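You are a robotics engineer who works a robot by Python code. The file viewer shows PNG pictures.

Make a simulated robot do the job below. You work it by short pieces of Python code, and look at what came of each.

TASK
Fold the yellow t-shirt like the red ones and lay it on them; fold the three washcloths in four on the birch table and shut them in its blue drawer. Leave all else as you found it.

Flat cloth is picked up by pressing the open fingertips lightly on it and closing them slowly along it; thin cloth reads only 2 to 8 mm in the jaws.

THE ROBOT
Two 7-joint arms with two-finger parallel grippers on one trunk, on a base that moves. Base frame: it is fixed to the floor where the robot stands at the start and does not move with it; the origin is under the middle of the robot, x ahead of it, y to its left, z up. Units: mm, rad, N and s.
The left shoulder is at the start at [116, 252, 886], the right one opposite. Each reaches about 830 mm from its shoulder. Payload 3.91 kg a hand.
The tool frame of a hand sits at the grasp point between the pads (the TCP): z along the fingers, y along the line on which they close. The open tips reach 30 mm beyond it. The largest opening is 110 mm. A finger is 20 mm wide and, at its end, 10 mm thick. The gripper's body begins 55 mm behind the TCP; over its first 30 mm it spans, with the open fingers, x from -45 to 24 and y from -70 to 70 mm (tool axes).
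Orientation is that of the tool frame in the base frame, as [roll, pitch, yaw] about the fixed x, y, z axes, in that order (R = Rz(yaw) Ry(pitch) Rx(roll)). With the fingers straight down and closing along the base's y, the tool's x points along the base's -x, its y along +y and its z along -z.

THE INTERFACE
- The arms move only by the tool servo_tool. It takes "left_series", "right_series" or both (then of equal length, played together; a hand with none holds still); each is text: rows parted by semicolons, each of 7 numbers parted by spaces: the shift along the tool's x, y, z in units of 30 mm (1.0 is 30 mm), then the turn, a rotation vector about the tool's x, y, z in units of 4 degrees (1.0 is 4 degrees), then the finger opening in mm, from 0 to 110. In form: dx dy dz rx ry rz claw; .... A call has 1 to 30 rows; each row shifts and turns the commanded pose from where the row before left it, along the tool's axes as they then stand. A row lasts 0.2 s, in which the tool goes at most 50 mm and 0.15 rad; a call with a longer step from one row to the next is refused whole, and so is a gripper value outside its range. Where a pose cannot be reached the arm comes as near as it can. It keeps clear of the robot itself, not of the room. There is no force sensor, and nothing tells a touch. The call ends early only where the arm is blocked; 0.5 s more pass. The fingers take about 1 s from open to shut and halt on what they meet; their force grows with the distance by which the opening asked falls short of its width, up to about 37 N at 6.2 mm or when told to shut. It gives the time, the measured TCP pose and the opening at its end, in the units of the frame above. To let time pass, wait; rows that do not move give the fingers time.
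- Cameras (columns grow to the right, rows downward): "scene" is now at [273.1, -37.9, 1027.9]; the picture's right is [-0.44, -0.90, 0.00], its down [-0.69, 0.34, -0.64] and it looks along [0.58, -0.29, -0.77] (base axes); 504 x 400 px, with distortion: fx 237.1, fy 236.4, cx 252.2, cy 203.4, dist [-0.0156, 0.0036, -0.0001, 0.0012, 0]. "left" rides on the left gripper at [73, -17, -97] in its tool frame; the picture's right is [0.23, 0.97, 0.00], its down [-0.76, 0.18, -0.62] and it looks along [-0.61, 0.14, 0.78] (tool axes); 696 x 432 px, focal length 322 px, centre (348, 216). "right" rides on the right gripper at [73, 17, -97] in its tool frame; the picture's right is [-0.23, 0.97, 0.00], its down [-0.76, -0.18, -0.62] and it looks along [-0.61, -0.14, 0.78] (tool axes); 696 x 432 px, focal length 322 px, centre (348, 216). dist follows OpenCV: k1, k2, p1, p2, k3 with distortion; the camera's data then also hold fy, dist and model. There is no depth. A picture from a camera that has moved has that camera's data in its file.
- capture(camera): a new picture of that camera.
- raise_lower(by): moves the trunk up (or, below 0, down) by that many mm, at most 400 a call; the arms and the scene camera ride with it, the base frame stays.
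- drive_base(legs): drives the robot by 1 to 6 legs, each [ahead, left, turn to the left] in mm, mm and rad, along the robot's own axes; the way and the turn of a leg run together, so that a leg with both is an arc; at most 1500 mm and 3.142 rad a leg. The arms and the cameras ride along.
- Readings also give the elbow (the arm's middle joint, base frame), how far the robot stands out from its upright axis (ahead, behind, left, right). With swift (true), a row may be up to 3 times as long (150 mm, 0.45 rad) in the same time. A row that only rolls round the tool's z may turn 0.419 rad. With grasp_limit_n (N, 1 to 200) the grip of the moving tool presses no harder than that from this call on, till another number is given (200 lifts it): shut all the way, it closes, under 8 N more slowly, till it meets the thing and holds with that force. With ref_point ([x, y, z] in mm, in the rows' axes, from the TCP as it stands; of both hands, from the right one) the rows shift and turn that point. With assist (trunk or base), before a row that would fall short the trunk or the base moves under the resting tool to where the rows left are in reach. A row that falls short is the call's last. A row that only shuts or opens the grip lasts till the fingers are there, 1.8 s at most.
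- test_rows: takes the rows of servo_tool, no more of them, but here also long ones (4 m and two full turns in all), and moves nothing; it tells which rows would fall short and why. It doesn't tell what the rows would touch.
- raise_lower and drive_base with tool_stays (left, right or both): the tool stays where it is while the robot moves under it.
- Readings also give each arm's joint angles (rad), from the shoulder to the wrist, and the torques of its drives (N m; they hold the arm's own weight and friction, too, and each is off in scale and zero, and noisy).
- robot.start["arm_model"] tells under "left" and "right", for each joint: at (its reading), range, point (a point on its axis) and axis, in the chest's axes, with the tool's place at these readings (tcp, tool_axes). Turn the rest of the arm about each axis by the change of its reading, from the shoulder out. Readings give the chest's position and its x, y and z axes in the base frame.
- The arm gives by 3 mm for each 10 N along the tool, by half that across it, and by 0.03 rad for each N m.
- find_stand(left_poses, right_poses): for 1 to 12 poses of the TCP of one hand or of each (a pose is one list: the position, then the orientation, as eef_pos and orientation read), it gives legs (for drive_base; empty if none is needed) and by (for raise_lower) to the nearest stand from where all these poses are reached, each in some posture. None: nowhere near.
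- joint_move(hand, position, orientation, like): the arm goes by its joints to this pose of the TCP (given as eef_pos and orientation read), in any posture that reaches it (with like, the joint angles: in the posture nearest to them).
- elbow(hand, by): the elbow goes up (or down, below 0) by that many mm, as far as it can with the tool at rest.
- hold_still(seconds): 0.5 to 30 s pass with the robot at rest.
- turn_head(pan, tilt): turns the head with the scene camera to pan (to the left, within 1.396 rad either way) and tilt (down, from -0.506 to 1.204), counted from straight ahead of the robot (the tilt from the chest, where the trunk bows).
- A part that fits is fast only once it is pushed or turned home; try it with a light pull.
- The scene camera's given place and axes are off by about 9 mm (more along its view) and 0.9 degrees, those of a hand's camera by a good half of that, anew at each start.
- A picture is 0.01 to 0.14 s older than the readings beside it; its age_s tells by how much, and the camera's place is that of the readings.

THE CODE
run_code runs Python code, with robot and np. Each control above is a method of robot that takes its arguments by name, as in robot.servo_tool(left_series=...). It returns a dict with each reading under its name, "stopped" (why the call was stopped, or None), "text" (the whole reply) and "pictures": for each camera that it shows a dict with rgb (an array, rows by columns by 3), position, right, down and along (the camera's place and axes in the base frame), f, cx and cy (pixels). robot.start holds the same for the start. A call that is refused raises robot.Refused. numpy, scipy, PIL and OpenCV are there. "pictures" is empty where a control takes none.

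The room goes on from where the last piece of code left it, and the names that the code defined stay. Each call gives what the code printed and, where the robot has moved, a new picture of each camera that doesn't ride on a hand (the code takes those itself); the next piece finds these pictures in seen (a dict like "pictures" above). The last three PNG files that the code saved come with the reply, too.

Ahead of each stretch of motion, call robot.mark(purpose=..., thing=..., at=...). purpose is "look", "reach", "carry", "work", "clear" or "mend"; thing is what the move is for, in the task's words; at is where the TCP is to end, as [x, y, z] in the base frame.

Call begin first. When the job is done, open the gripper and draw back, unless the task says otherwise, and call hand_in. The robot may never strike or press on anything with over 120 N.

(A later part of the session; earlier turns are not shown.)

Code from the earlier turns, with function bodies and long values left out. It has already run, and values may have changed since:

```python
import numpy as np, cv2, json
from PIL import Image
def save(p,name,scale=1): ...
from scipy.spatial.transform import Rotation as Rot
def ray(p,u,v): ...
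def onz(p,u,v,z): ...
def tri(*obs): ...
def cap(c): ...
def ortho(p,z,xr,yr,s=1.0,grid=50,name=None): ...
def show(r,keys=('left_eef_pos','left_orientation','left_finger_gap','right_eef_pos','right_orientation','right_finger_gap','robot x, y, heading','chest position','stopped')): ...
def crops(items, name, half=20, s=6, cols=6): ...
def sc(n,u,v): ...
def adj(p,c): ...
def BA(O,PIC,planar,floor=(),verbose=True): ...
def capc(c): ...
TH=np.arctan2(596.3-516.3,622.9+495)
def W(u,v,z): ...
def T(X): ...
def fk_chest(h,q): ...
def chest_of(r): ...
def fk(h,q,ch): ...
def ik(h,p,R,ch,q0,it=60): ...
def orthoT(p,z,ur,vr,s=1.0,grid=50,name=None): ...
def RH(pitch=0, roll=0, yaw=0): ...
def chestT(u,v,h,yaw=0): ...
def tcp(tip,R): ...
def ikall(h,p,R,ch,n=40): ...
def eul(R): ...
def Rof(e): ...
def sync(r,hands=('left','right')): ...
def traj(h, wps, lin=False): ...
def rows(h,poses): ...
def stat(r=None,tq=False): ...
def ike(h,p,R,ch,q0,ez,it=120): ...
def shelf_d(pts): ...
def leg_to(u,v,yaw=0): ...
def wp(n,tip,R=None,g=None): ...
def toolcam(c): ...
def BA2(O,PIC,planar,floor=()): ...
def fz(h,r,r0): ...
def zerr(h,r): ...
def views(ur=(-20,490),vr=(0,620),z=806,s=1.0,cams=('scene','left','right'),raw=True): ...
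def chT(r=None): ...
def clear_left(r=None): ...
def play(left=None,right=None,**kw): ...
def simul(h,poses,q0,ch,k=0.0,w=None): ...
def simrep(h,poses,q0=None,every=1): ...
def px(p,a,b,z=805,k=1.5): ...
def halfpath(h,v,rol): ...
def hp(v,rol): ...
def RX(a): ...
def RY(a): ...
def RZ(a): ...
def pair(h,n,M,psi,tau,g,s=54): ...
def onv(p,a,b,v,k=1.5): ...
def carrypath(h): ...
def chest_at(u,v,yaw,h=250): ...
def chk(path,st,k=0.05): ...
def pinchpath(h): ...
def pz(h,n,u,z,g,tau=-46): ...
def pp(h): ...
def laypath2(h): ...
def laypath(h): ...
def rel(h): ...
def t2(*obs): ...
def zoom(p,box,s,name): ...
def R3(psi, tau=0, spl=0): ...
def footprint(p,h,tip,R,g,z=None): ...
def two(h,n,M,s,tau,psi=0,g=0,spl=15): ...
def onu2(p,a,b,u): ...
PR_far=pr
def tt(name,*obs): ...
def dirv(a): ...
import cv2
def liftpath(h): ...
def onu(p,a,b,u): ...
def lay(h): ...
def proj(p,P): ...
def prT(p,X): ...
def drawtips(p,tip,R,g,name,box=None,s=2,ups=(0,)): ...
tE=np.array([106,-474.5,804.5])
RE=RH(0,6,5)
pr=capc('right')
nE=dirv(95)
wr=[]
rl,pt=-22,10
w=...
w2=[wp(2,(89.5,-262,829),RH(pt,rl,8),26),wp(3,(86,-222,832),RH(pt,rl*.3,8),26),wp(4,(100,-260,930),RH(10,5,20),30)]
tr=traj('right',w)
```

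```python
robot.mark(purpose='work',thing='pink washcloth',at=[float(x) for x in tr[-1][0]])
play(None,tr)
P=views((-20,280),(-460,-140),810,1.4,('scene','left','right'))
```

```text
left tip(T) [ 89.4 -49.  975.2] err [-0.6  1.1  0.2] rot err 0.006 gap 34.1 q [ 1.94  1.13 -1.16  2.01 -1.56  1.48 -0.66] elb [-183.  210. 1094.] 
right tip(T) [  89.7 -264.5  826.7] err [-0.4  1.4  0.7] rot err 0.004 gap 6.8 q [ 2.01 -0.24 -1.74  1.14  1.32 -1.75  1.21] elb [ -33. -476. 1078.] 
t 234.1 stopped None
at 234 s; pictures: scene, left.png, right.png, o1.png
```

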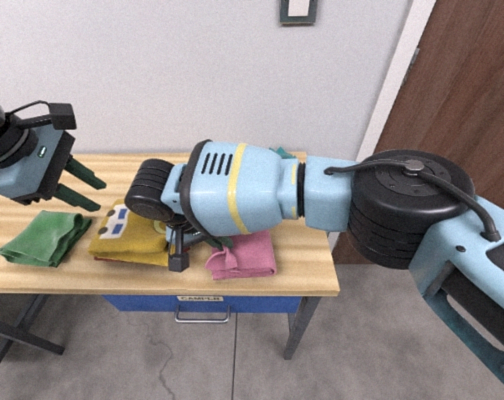

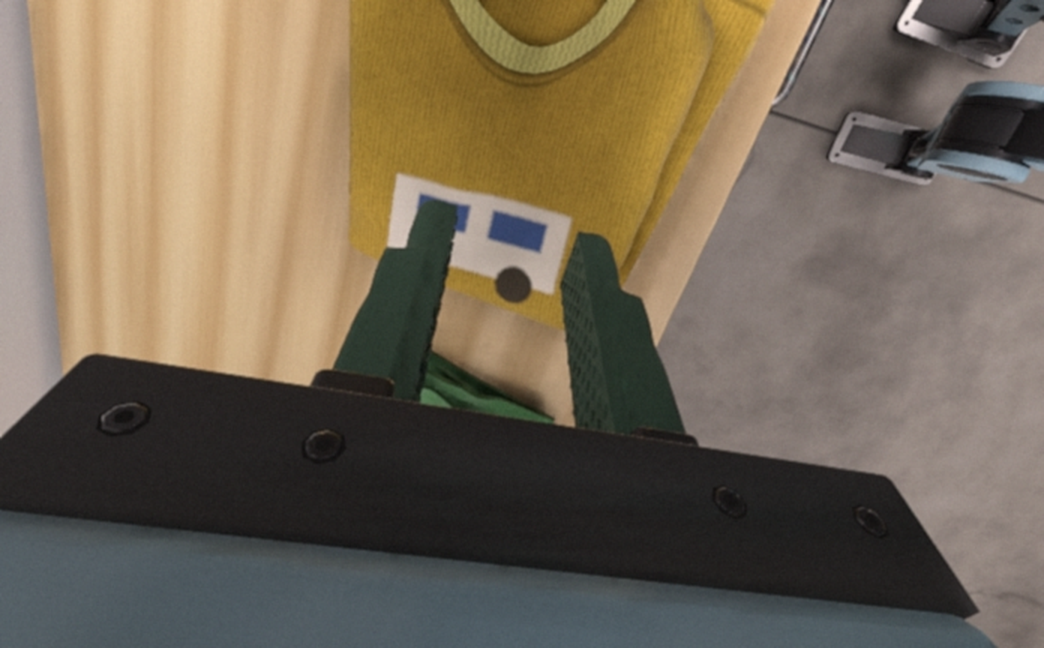

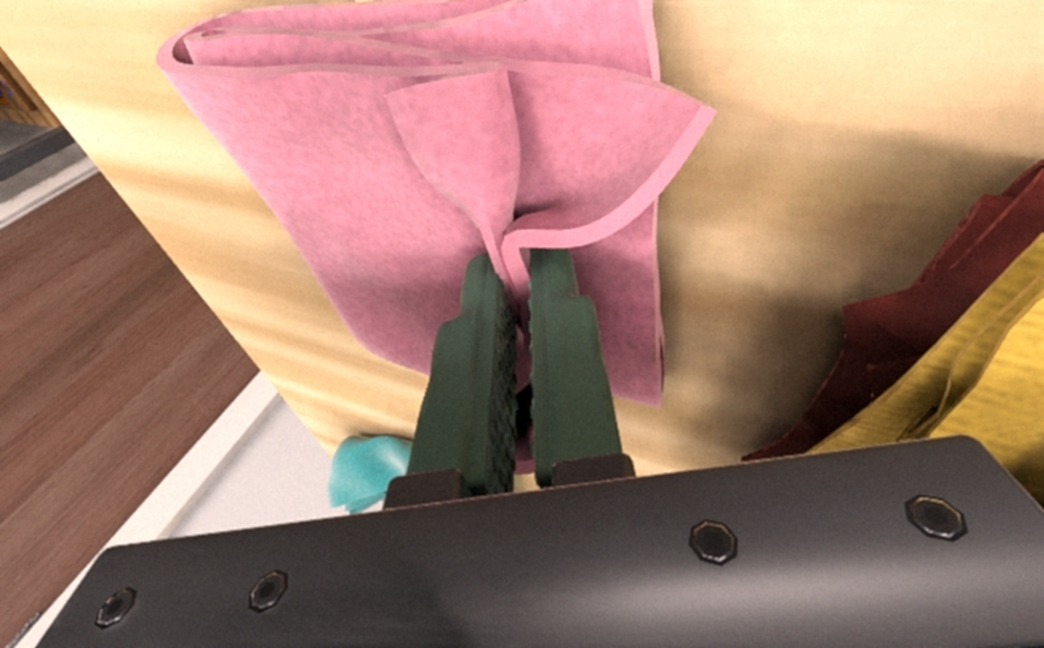

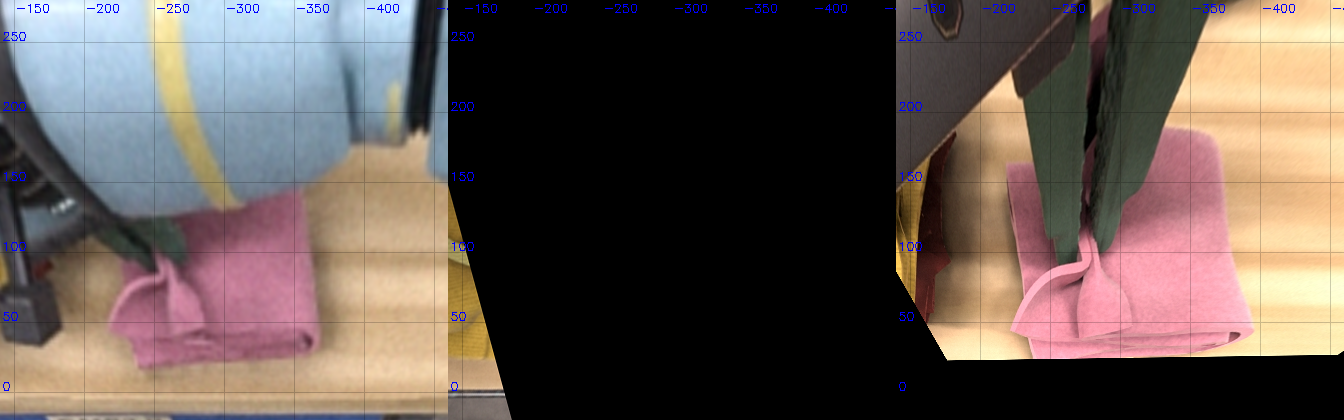

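```python
w2=[wp(2,(89,-263,828.5),RH(pt,rl,8),26),wp(3,(72,-220,830),RH(pt,rl*.3,8),26),wp(4,(90,-250,925),RH(10,5,20),30),wp(4,(110,-420,960),R3(60,15,10),34)]
tr=traj('right',w2)
robot.mark(purpose='clear',thing='pink washcloth',at=[float(x) for x in tr[-1][0]])
play(None,tr)
P=views((-20,490),(-500,-160),810,1.3,('scene','right'))
zoom(P['scene'],(190,135,330,295),6,'z1.png')
```

```text
left tip(T) [ 89.6 -48.6 974.9] err [-0.4  1.6 -0.1] rot err 0.006 gap 34.1 q [ 1.93  1.14 -1.16  2.01 -1.56  1.48 -0.66] elb [-183.  210. 1095.] 
right tip(T) [ 109.7 -418.5  960.1] err [-0.4  1.5  0.1] rot err 0.005 gap 34.0 q [ 2.18  0.5  -1.5   1.88  1.39 -1.57  0.3 ] elb [ -43. -719. 1141.] 
t 237.7 stopped None
at 238 s; pictures: scene, right.png, o1.png, z1.png
```

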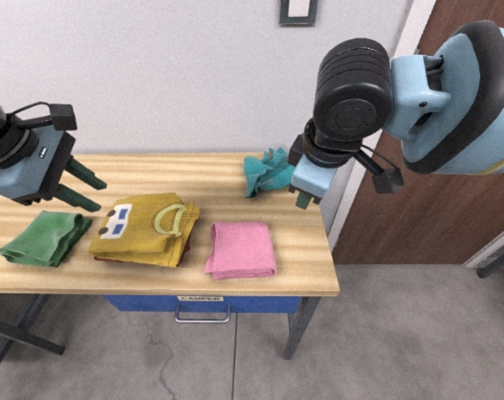

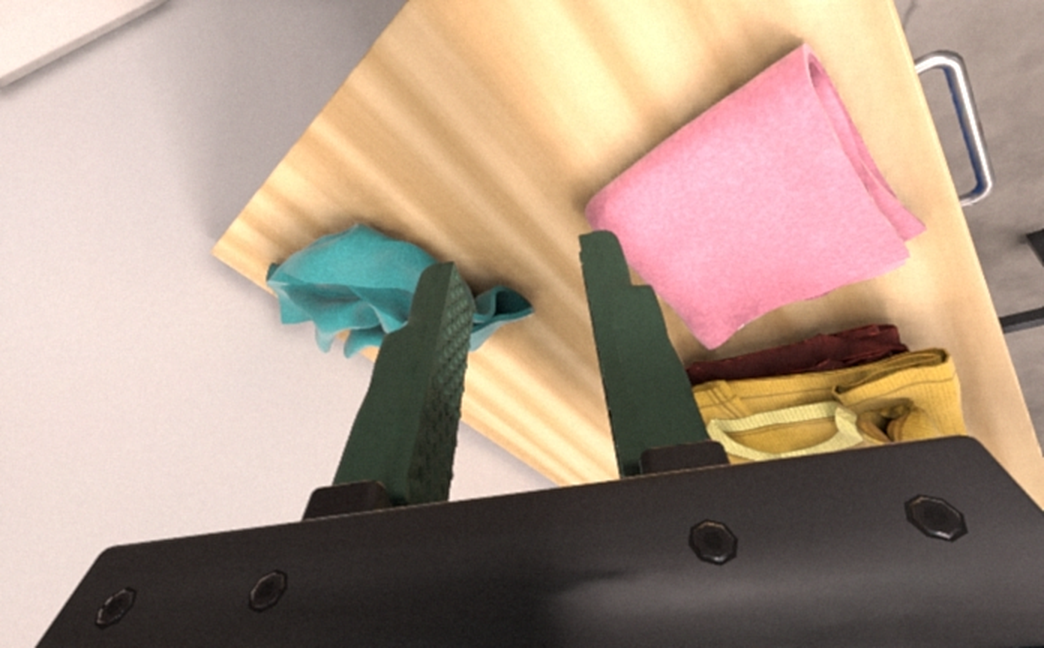

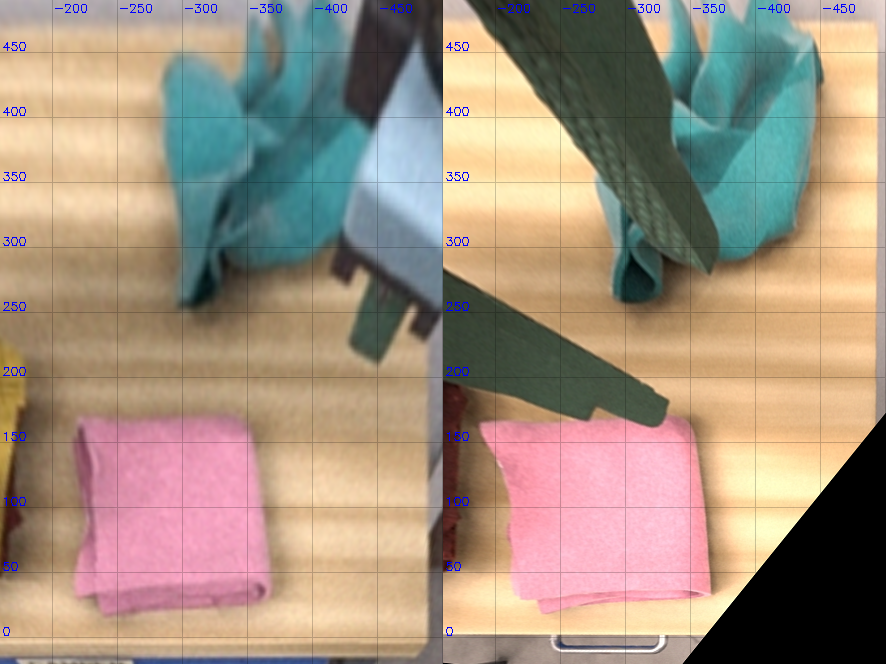

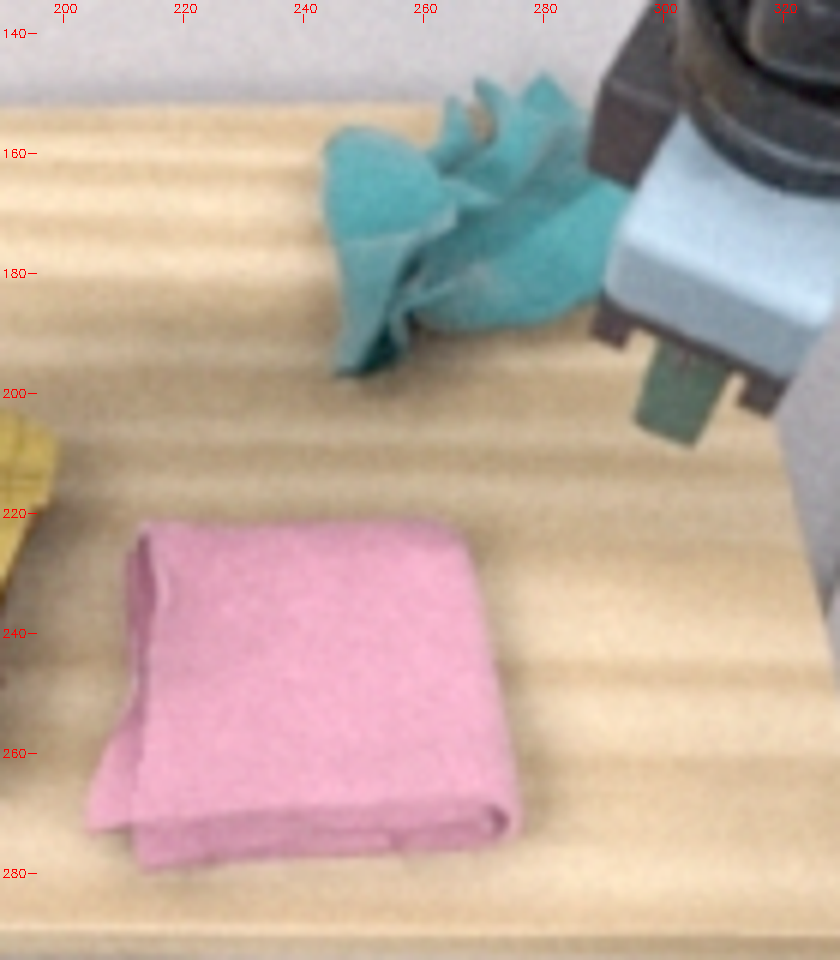

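```python
PR_t0=P['right'];PS_t0=P['scene']
leg=leg_to(-265,-340,0);print(leg)
robot.mark(purpose='reach',thing='teal washcloth',at=[float(x) for x in W(260,-420,990)])
r=robot.drive_base(legs=[leg]);sync(r);stat()
x,y,hd=r['robot x, y, heading'];print(T(np.array([x,y,0])),hd-TH)
P=views((200,500),(-500,-220),825,2,('scene','right'))
zoom(P['scene'],(225,160,325,250),9,'z1.png')
```

```text
[150.88628189353585, -4.924344045781987, -0.002559037446822579]
left tip(T) [241.2 -55.8 974.8] err [0. 0. 0.] rot err 0.0 gap 34.1 q [ 1.93  1.13 -1.16  2.01 -1.56  1.48 -0.66] elb [ -32.  204. 1095.] 
right tip(T) [ 260.2 -425.7  960. ] err [0. 0. 0.] rot err 0.0 gap 34.0 q [ 2.18  0.5  -1.5   1.88  1.39 -1.57  0.3 ] elb [ 106. -725. 1141.] 
t 239.4 stopped None
[-266.63044311 -339.73446515    0.        ] -0.004440962553177413
at 239 s; pictures: scene, right.png, o1.png, z1.png
```

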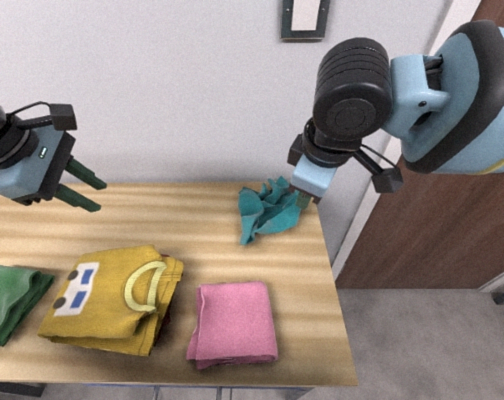

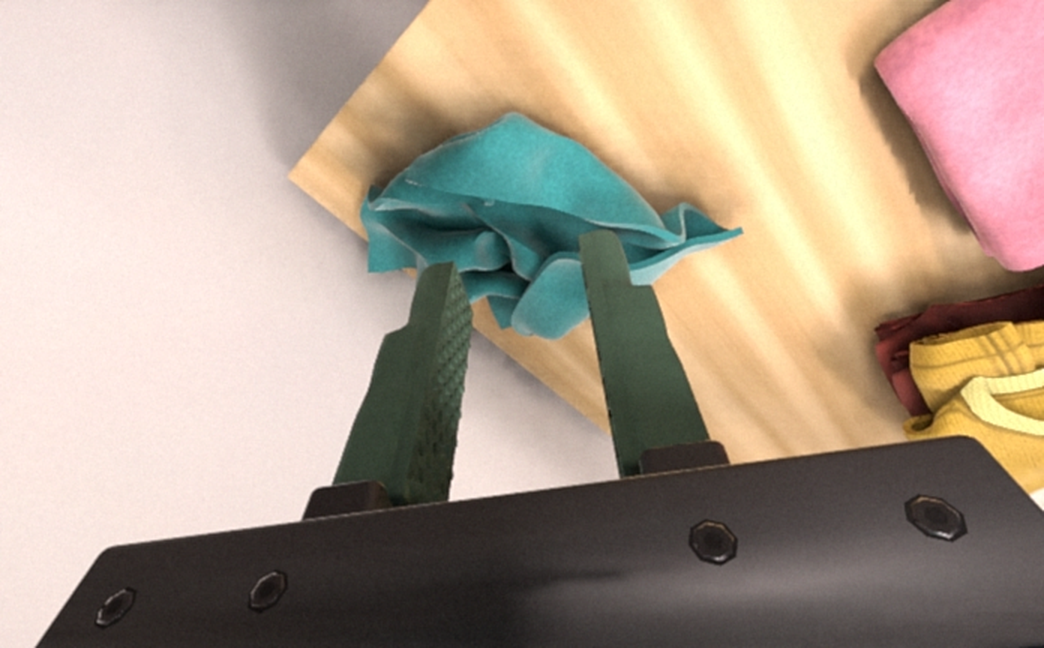

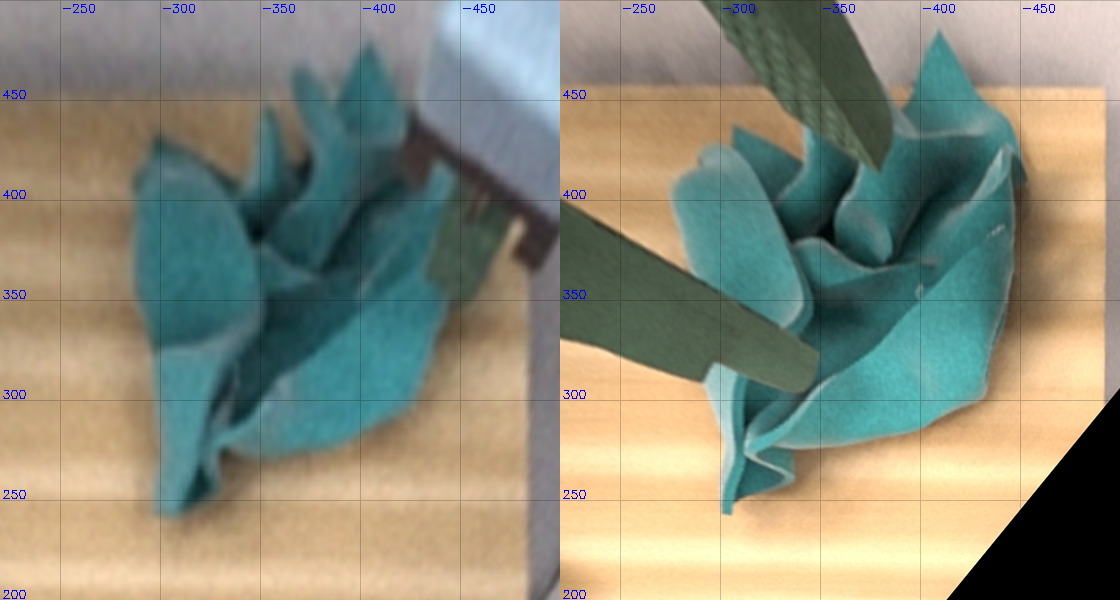

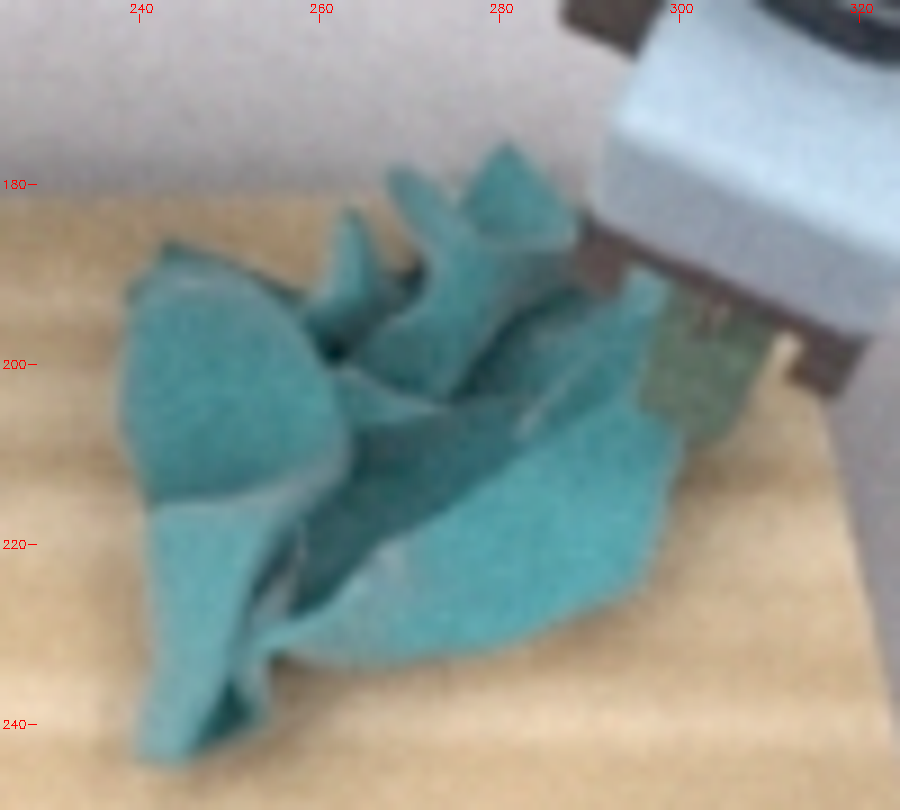

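```python
PR_t1=P['right'];PS_t1=P['scene']
zoom(PR_t1,(230,65,510,240),4,'z1.png')
zoom(PR_far,(55,150,215,270),7,'z2.png')
st=robot.start['pictures']['scene']
zoom(st,(200,10,290,70),12,'z3.png')
```

```text
at 239 s; pictures: z1.png, z2.png, z3.png
```

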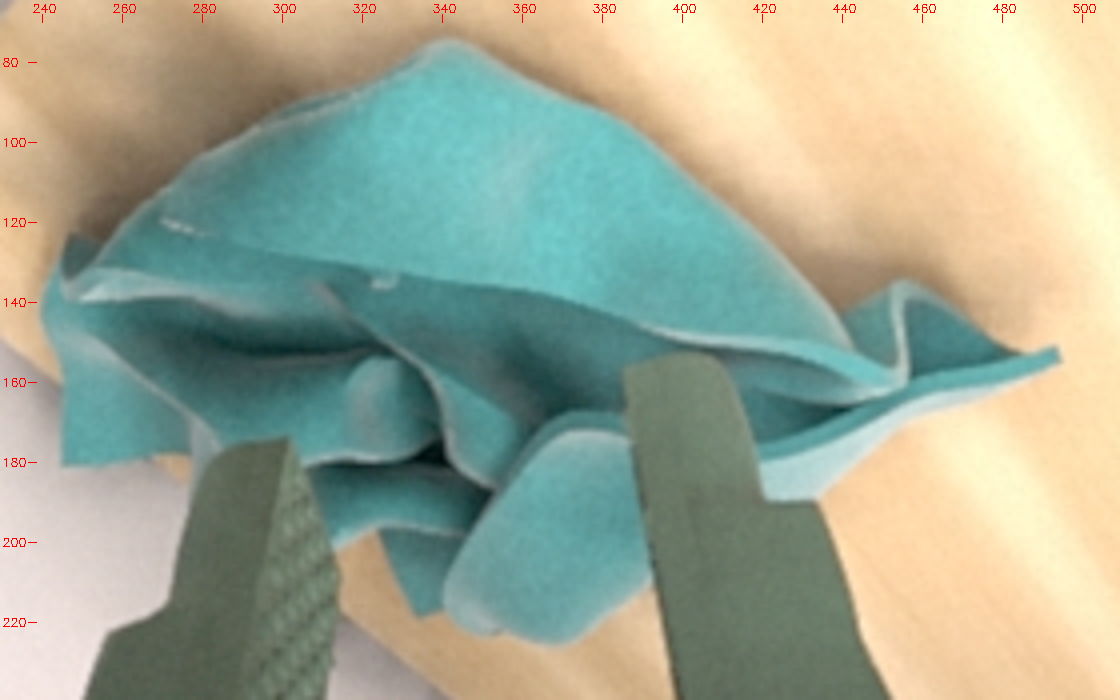

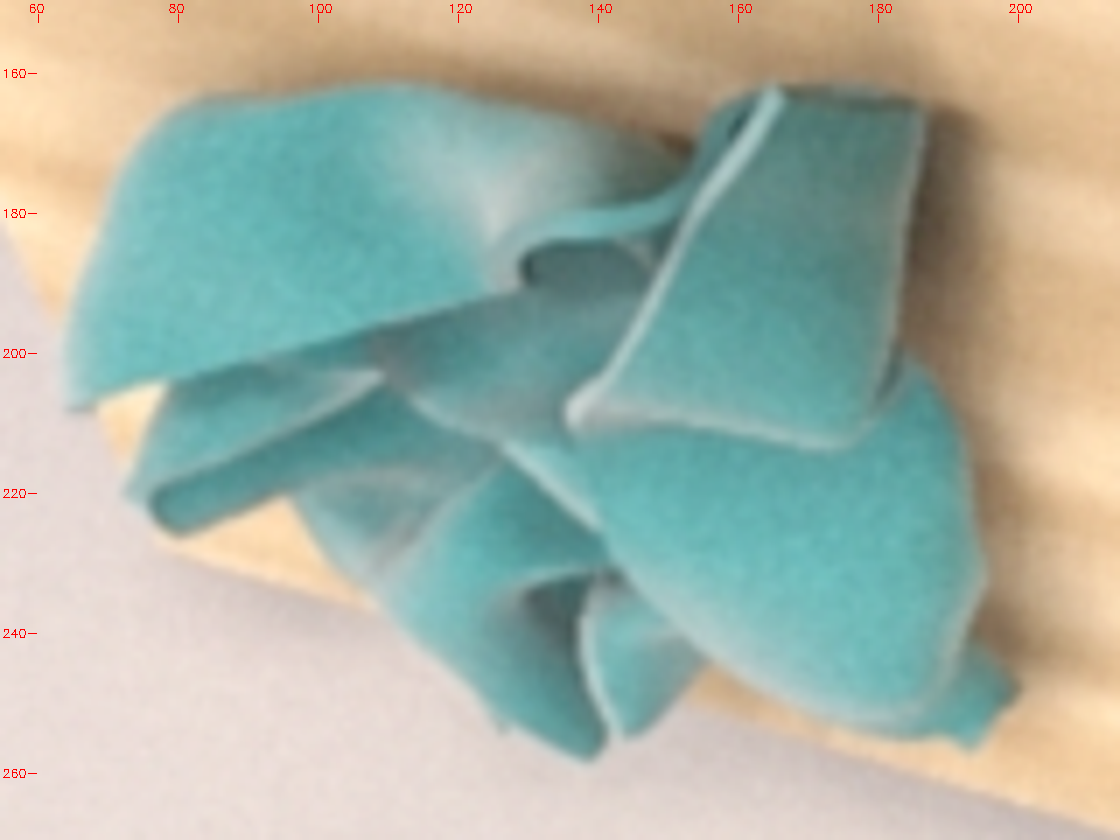

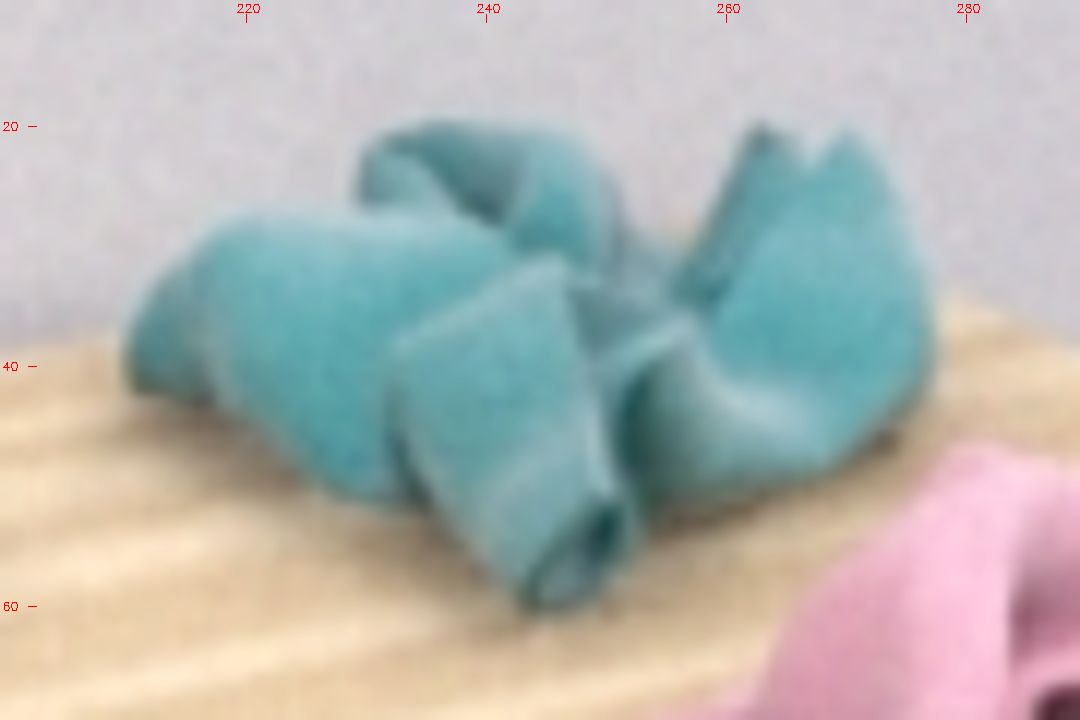

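```python
F,A1,S1=PR_far,PR_t1,PS_t1
def tt(name,*obs):
    o=t2(*[(p,a,b,1) for p,a,b in obs]);print(name,o);return o[0]
T1=tt('T1',(F,165,162),(A1,494,152))
tt('T1+S',(F,165,162),(A1,494,152),(S1,244.5,244))
T4=tt('T4',(F,65,208),(A1,270,120))
tt('T4b',(F,65,208),(A1,325,135))
tt('G1',(F,186,165),(S1,240,243))
tt('F1',(F,137,208),(S1,262,210))
tt('H1',(F,175,213),(S1,241,216))
tt('tubeR',(F,157,166),(A1,456,136))
tt('loop',(F,127,187),(A1,420,148))
tt('base',(F,82,164),(A1,341,75))
tt('ridge',(F,78,224),(A1,246,137))
tt('T3',(A1,245,181),(S1,281,175))
tt('T2',(A1,334,218),(S1,243,186))
# epipolar lines
def epi(pa,a,b,pb,box,s,name,zs=range(800,900,10)):
    im=cv2.resize(np.array(pb['rgb']),None,fx=s,fy=s,interpolation=cv2.INTER_CUBIC)
    for z in zs:
        q=(prT(pb,px(pa,a,b,z,1))+.5)*s;cv2.circle(im,tuple(int(x) for x in q),2,(255,0,0),-1);cv2.putText(im,str(z),tuple(int(x)+4 for x in q),0,.4,(255,0,0))
    Image.fromarray(im[int(box[1]*s):int(box[3]*s),int(box[0]*s):int(box[2]*s)]).save(name)
epi(F,65,208,A1,(230,65,510,240),4,'z1.png')
zoom(PR_t0,(170,140,365,250),5.5,'z2.png')
```

```text
T1 (array([ 239.4, -311.2,  832.9]), [1.2, 1.2])
T1+S (array([ 239.1, -310.1,  832.6]), [1.7, 1.5, 1.7])
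T4 (array([ 364.3, -446.4,  848.3]), [1.5, 1.5])
T4b (array([ 321. , -415.7,  871.4]), [1.6, 1.6])
G1 (array([ 251.2, -297.7,  815.6]), [1.0, 1.0])
F1 (array([ 322.8, -348.6,  845. ]), [2.5, 2.5])
H1 (array([ 304.8, -299.2,  846.5]), [0.9, 0.9])
tubeR (array([ 262.7, -331.2,  819. ]), [0.3, 0.3])
loop (array([ 282. , -352.9,  846. ]), [1.0, 1.0])
base (array([ 306.4, -430.6,  816.5]), [1.2, 1.2])
ridge (array([ 406.5, -448. ,  841.2]), [1.6, 1.6])
T3 (array([ 492.9, -407. ,  816.6]), [1.9, 1.9])
T2 (array([ 452.9, -296.2,  808.4]), [0.8, 0.8])
at 239 s; pictures: z1.png, z2.png
```

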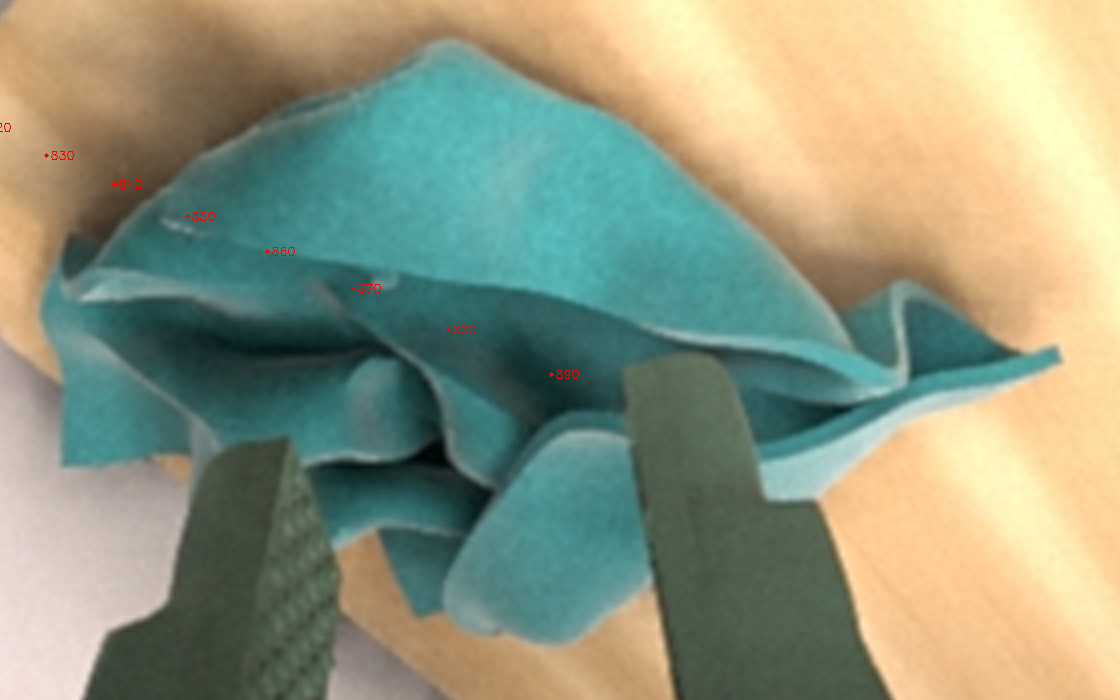

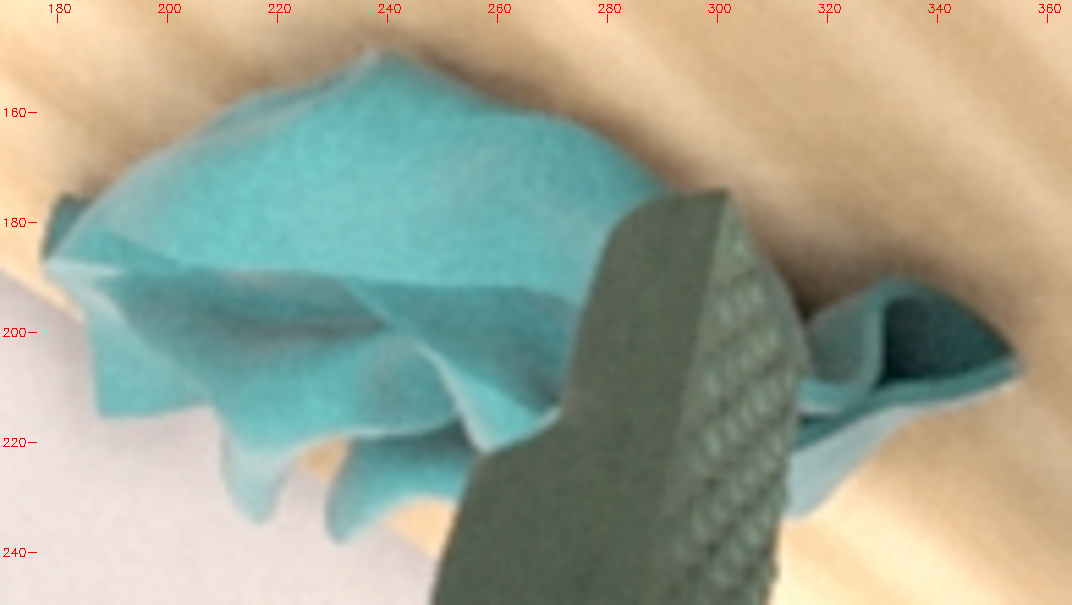

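```python
def onpoly(pa,a,b,pb,poly,zs=np.arange(795,900,.5)):
    poly=np.array(poly,float);best=None
    for z in zs:
        X=px(pa,a,b,z,1);q=prT(pb,X)
        d=min(np.linalg.norm(q-(A+np.clip((q-A)@(B-A)/((B-A)@(B-A)),0,1)*(B-A))) for A,B in zip(poly[:-1],poly[1:]))
        if best is None or d<best[0]: best=(d,X)
    return round(best[0],1),best[1].round(0)
print('T4 in S1',prT(S1,T4))
for a,b in((80,203),(100,198),(120,192)): print('held',onpoly(F,a,b,S1,[(297,202),(283,209),(270,218),(262,225)]))
for a,b in((66,195),(70,180),(75,169)): print('side',onpoly(F,a,b,A1,[(270,120),(283,104),(300,94),(320,87),(341,75)]))
for a,b in((158,175),(152,188),(145,200)): print('e1',onpoly(F,a,b,A1,[(494,152),(460,160),(440,167),(420,177),(400,185)]))
un=lambda x:np.array(x,float)/np.linalg.norm(x)
e1=un([84,-38,12]);hz=un([e1[0],e1[1],0]);Nh=np.array([-hz[1],hz[0],0])
def R1(s,lean):
    dn=un(np.cross(e1,Nh))*-1 if np.cross(e1,Nh)[2]>0 else un(np.cross(e1,Nh))
    l=np.radians(lean);d2=dn*np.cos(l)+Nh*np.sin(l);N=Nh*np.cos(l)-dn*np.sin(l)
    a=e1*np.cos(np.radians(s))+d2*np.sin(np.radians(s))
    return np.stack([np.cross(N,a),N,a],1),d2,N
RT1,d2,N1=R1(58,18);print(RT1.round(2),d2,N1,np.linalg.det(RT1))
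g1=26
tT1=T1+e1*13+d2*20+N1*(g1/2-4)
RT4=R3(131,-12,8);t4=un([-.66,.75,0]);g4=32
tT4=T4+t4*22+RT4[:,2]*20+RT4[:,1]*(g4/2-4)
print(tT1,tT4,RT4.round(2))
Rm=Rot.from_matrix([R3(95,15,-15),RT1]).mean().as_matrix()
wl=[wp(6,(215,-190,950),Rm,30),wp(6,tT1-RT1[:,2]*70,RT1,g1)]
wr=[wp(6,(310,-440,945),R3(95,2,9),33),wp(6,tT4-RT4[:,2]*70,RT4,g4)]
tl=traj('left',wl+[wp(3,tT1,RT1,g1)]);tr=traj('right',wr+[wp(3,tT4,RT4,g4)])
simrep('left',tl);simrep('right',tr);play(tl,tr,test=True)
```

```text
T4 in S1 [301.9151971  197.46420192]
held (np.float64(0.0), array([ 301., -391.,  874.]))
held (np.float64(0.0), array([ 299., -377.,  861.]))
held (np.float64(0.0), array([ 291., -360.,  850.]))
side (np.float64(0.1), array([ 346., -446.,  840.]))
side (np.float64(0.2), array([ 321., -437.,  834.]))
side (np.float64(0.3), array([ 306., -432.,  826.]))
e1 (np.float64(0.1), array([ 256., -318.,  838.]))
e1 (np.float64(0.0), array([ 276., -325.,  842.]))
e1 (np.float64(0.1), array([ 291., -331.,  850.]))
[[-0.64  0.36  0.68]
 [ 0.47  0.88 -0.02]
 [-0.61  0.31 -0.73]] [ 0.23920761  0.23095321 -0.94310144] [0.35565568 0.88295432 0.30643223] 0.9999999999999998
[ 259.13038434 -303.94771091  818.47376568] [ 335.97374496 -438.18576563  831.42237358] [[ 0.63 -0.74 -0.25]
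 [-0.77 -0.64 -0.03]
 [-0.14  0.21 -0.97]]
shelf [489, 496, 505, 518, 533, 550, 570, 593, 616, 637, 652, 659, 659, 660, 661]
left end q [ 2.    0.33 -1.89  2.01 -2.55  1.45 -1.76] elb [ 125.   -5. 1071.] min elbow z 1071 max err 0.0 min margin [0.88 0.73 0.67 0.26 0.31 0.3  1.25]
right end q [ 1.98  0.12 -1.58  0.81  1.64 -1.7  -1.58] elb [ 135. -603. 1072.] min elbow z 1072 max err 0.0 min margin [0.8  0.45 0.99 0.61 1.15 0.2  1.34]
every row is in reach
at 239 s; pictures: scene
```

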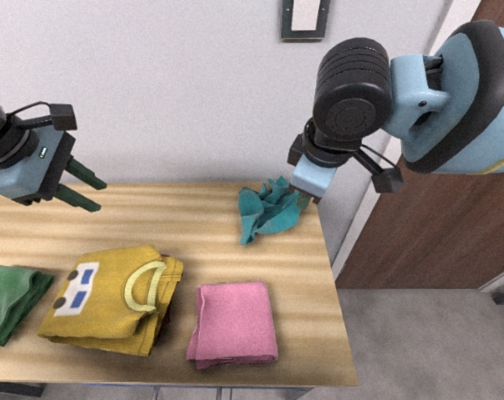

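```python
RT4h=R3(125,-3,8)
wl=[wp(6,(205,-190,950),Rm,30),wp(6,tT1-RT1[:,2]*70,RT1,g1)]
wr=[wp(6,(295,-435,950),R3(95,6,9),33),wp(6,(335,-440,915),RT4h,g4)]
tl=traj('left',wl);tr=traj('right',wr)
robot.mark(purpose='reach',thing='teal washcloth',at=[float(x) for x in tl[-1][0]])
play(tl,tr)
P={c:capc(c) for c in('scene','left','right')}
save(P['left'],'left.png',1.5);save(P['right'],'right.png',1.5)
```

```text
left tip(T) [ 211.2 -303.   870.6] err [-0.1 -0.6  1. ] rot err 0.003 gap 25.6 q [ 2.08  0.33 -1.83  2.21 -2.44  1.61 -1.69] elb [ 127.   -5. 1099.] 
right tip(T) [ 333.9 -439.9  915.9] err [-1.   0.   0.9] rot err 0.006 gap 33.0 q [ 2.08  0.3  -1.48  1.11  1.68 -1.68 -1.35] elb [ 130. -660. 1109.] 
t 243.2 stopped None
at 243 s; pictures: scene, left.png, right.png
```

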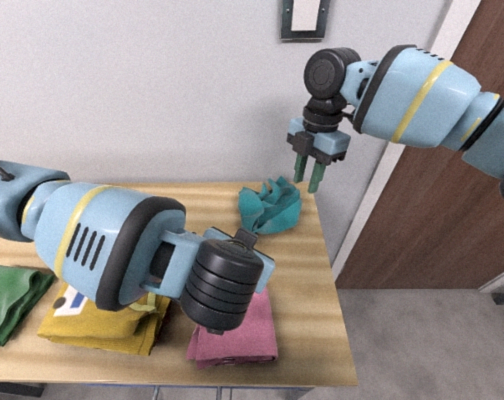

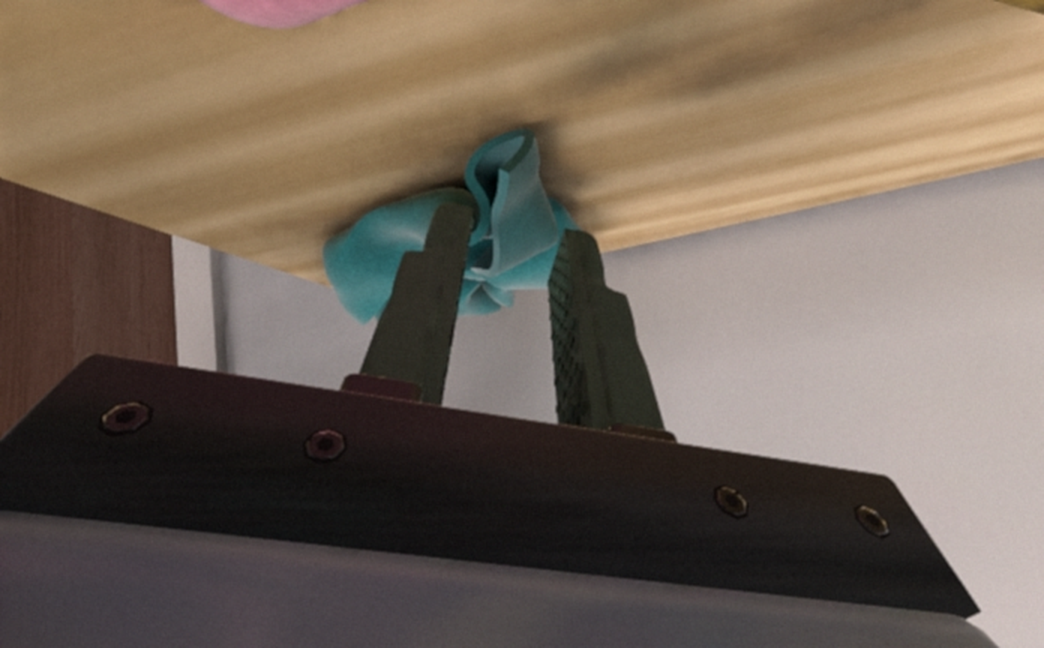

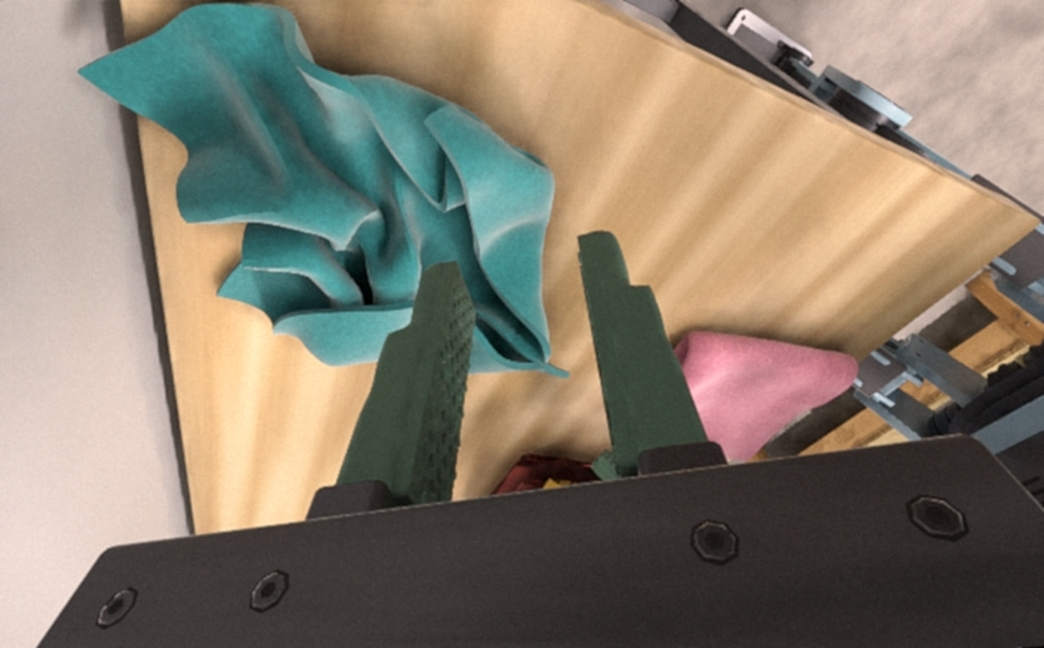

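```python
L3,R3p,S3=P['left'],P['right'],P['scene']
zoom(R3p,(170,20,400,260),4.2,'z1.png')
zoom(L3,(205,70,405,230),5.5,'z2.png')
T4=tt('T4',(R3p,425/1.5,122/1.5),(F,65,208))
tt('T4 +L',(R3p,425/1.5,122/1.5),(L3,363/1.5,322/1.5))
tt('T4 +A1',(R3p,425/1.5,122/1.5),(A1,270,120))
tt('T4 +A1b',(R3p,425/1.5,122/1.5),(A1,325,135))
tt('T1',(R3p,568/1.5,375/1.5),(L3,504/1.5,171/1.5))
tt('T1',(A1,494,152),(L3,504/1.5,171/1.5))
drawtips(L3,tT1,RT1,g1,'z3.png',(205,70,405,230),5,(0,20))
```

```text
T4 (array([ 365.6, -445.2,  847.9]), [2.9, 2.9])
T4 +L (array([ 368.1, -440.7,  845.4]), [1.3, 1.3])
T4 +A1 (array([ 367.3, -444.5,  848. ]), [1.3, 1.3])
T4 +A1b (array([ 366.4, -407.8,  803.2]), [14.8, 14.8])
T1 (array([ 240.2, -305.8,  830.9]), [0.1, 0.1])
T1 (array([ 241.9, -306.7,  829.2]), [0.7, 0.7])
at 243 s; pictures: z1.png, z2.png, z3.png
```

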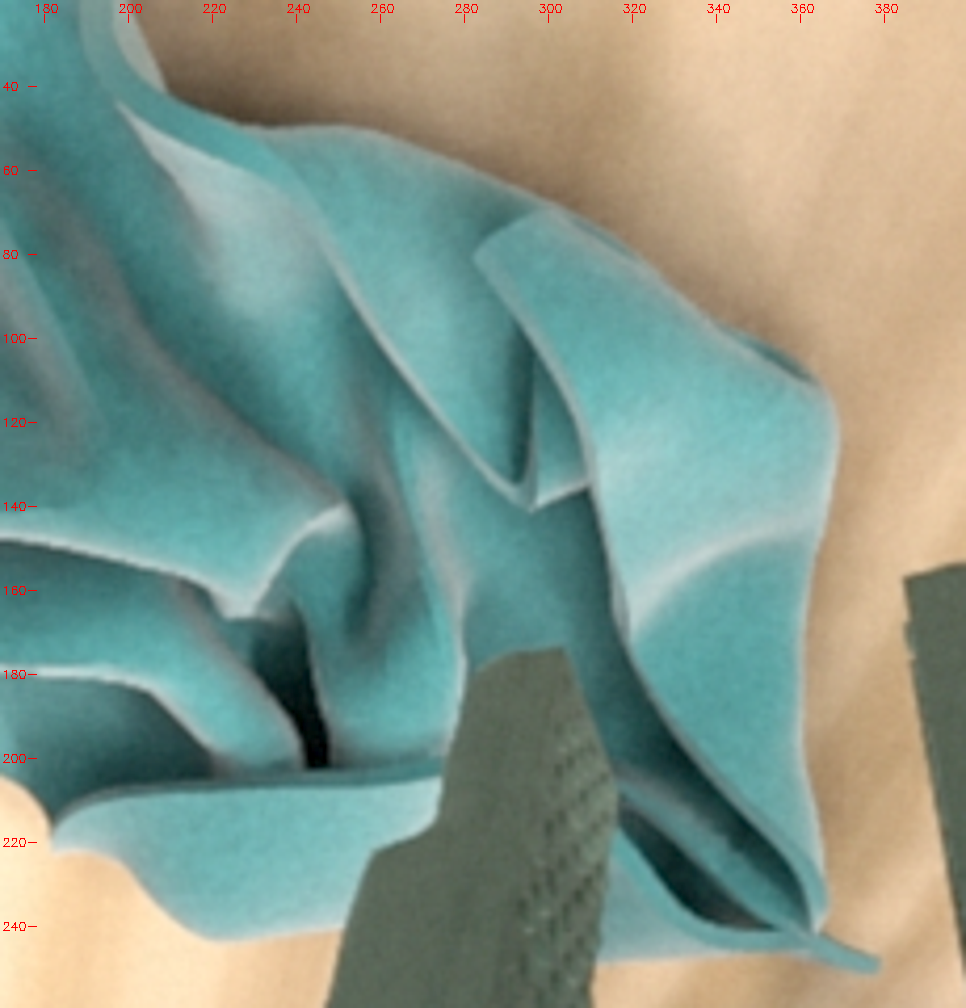

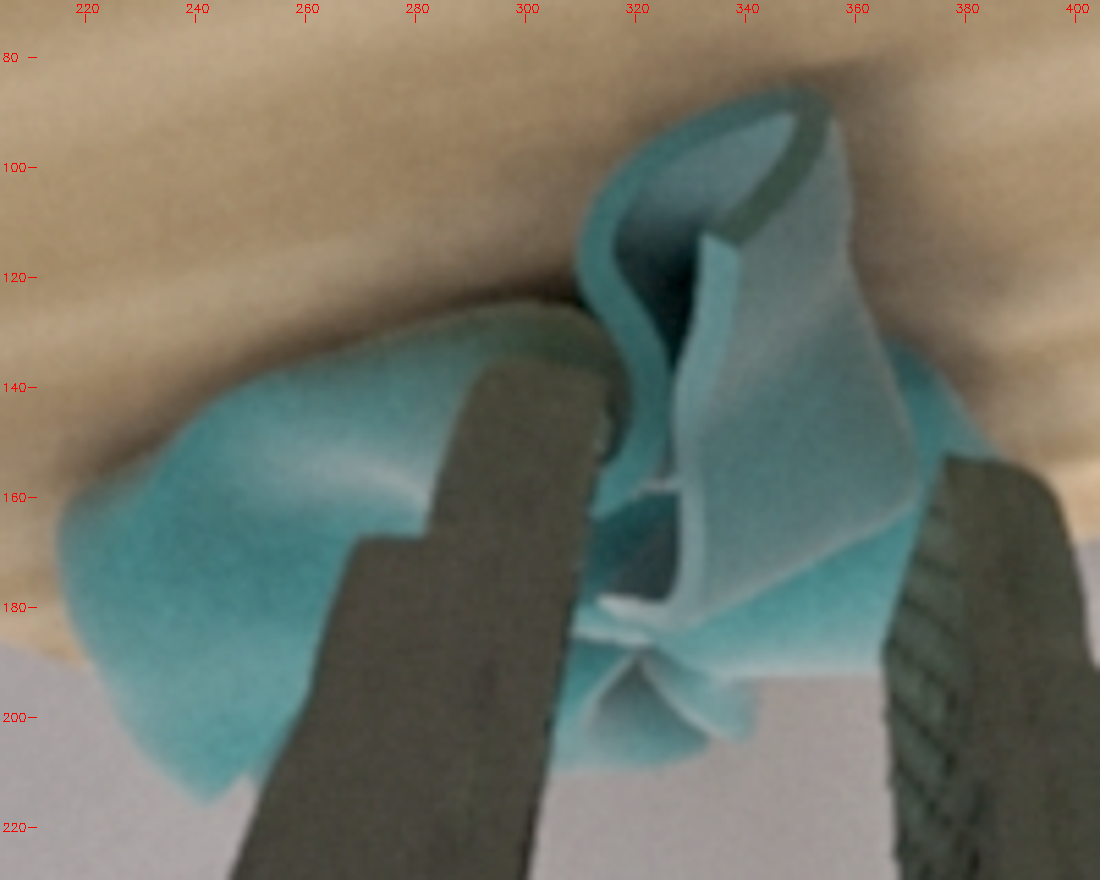

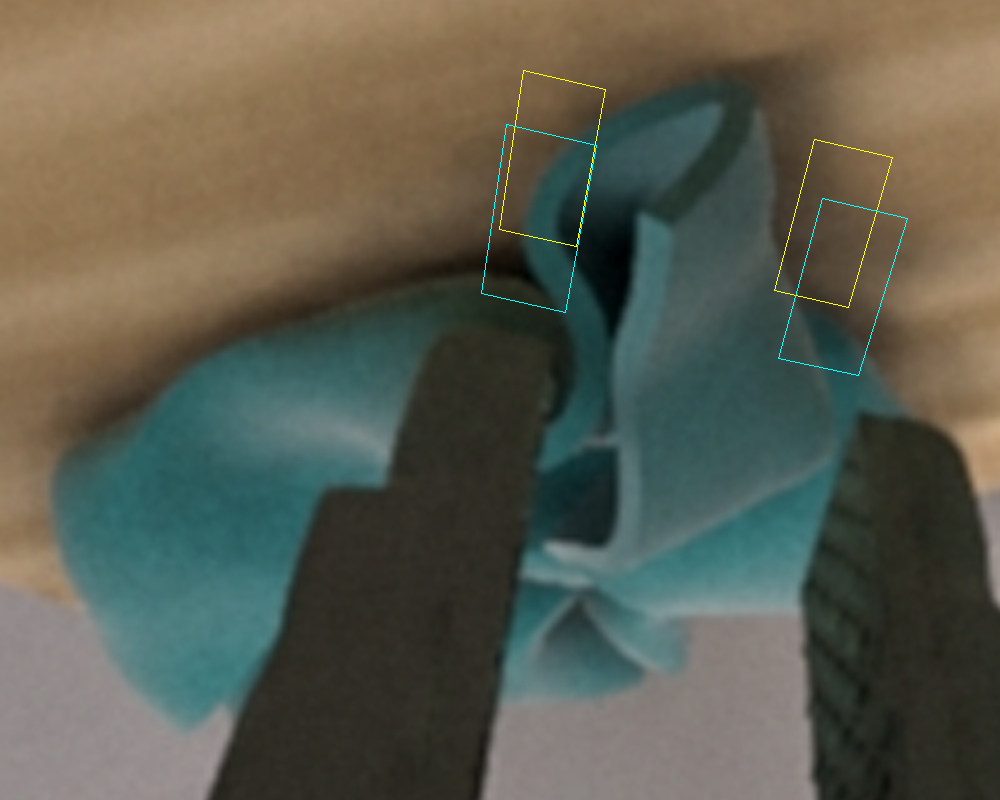

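```python
for a,b in((296,98),(308,120),(314,145)): print('held',onpoly(R3p,a,b,F,[(65,208),(80,203),(100,198),(125,191)]), onpoly(R3p,a,b,A1,[(270,120),(300,128),(330,133),(360,137),(390,146)]))
for a,b in((299,71),(320,84),(340,98)): print('side',onpoly(R3p,a,b,L3,[(242,215),(232,205),(222,190),(216,170),(217,160)]),onpoly(R3p,a,b,F,[(65,208),(66,195),(70,180),(75,169),(82,164)]))
print('ridge',onpoly(R3p,296,140,F,[(78,224),(108,203),(125,212)]))
T4=np.array([367.3,-444.3,847.5]);T1=np.array([241,-306.3,830.])
g1=30;tT1=T1+e1*13+d2*16.5+N1*(g1/2-4)
RT4=R3(131,-14,8);g4=32
tT4=T4+t4*20+RT4[:,2]*20+RT4[:,1]*(g4/2-3)
drawtips(L3,tT1,RT1,g1,'z3.png',(205,60,405,230),5,(0,20))
drawtips(R3p,tT4,RT4,g4,'z1.png',(190,20,420,260),4,(0,20))
print(tT1,tT4)
```

```text
held (np.float64(0.0), array([ 357., -429.,  832.])) (np.float64(0.0), array([ 359., -436.,  848.]))
held (np.float64(0.0), array([ 347., -420.,  838.])) (np.float64(0.1), array([ 349., -427.,  850.]))
held (np.float64(0.0), array([ 336., -398.,  828.])) (np.float64(0.0), array([ 338., -406.,  842.]))
side (np.float64(0.2), array([ 360., -446.,  834.])) (np.float64(0.1), array([ 361., -449.,  842.]))
side (np.float64(0.1), array([ 346., -442.,  830.])) (np.float64(0.2), array([ 347., -446.,  841.]))
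side (np.float64(0.2), array([ 330., -436.,  828.])) (np.float64(0.1), array([ 333., -440.,  838.]))
ridge (np.float64(0.0), array([ 349., -399.,  830.]))
[ 260.60446906 -298.09013852  819.48748519] [ 339.12545929 -438.60385955  831.42792714]
at 243 s; pictures: z3.png, z1.png
```

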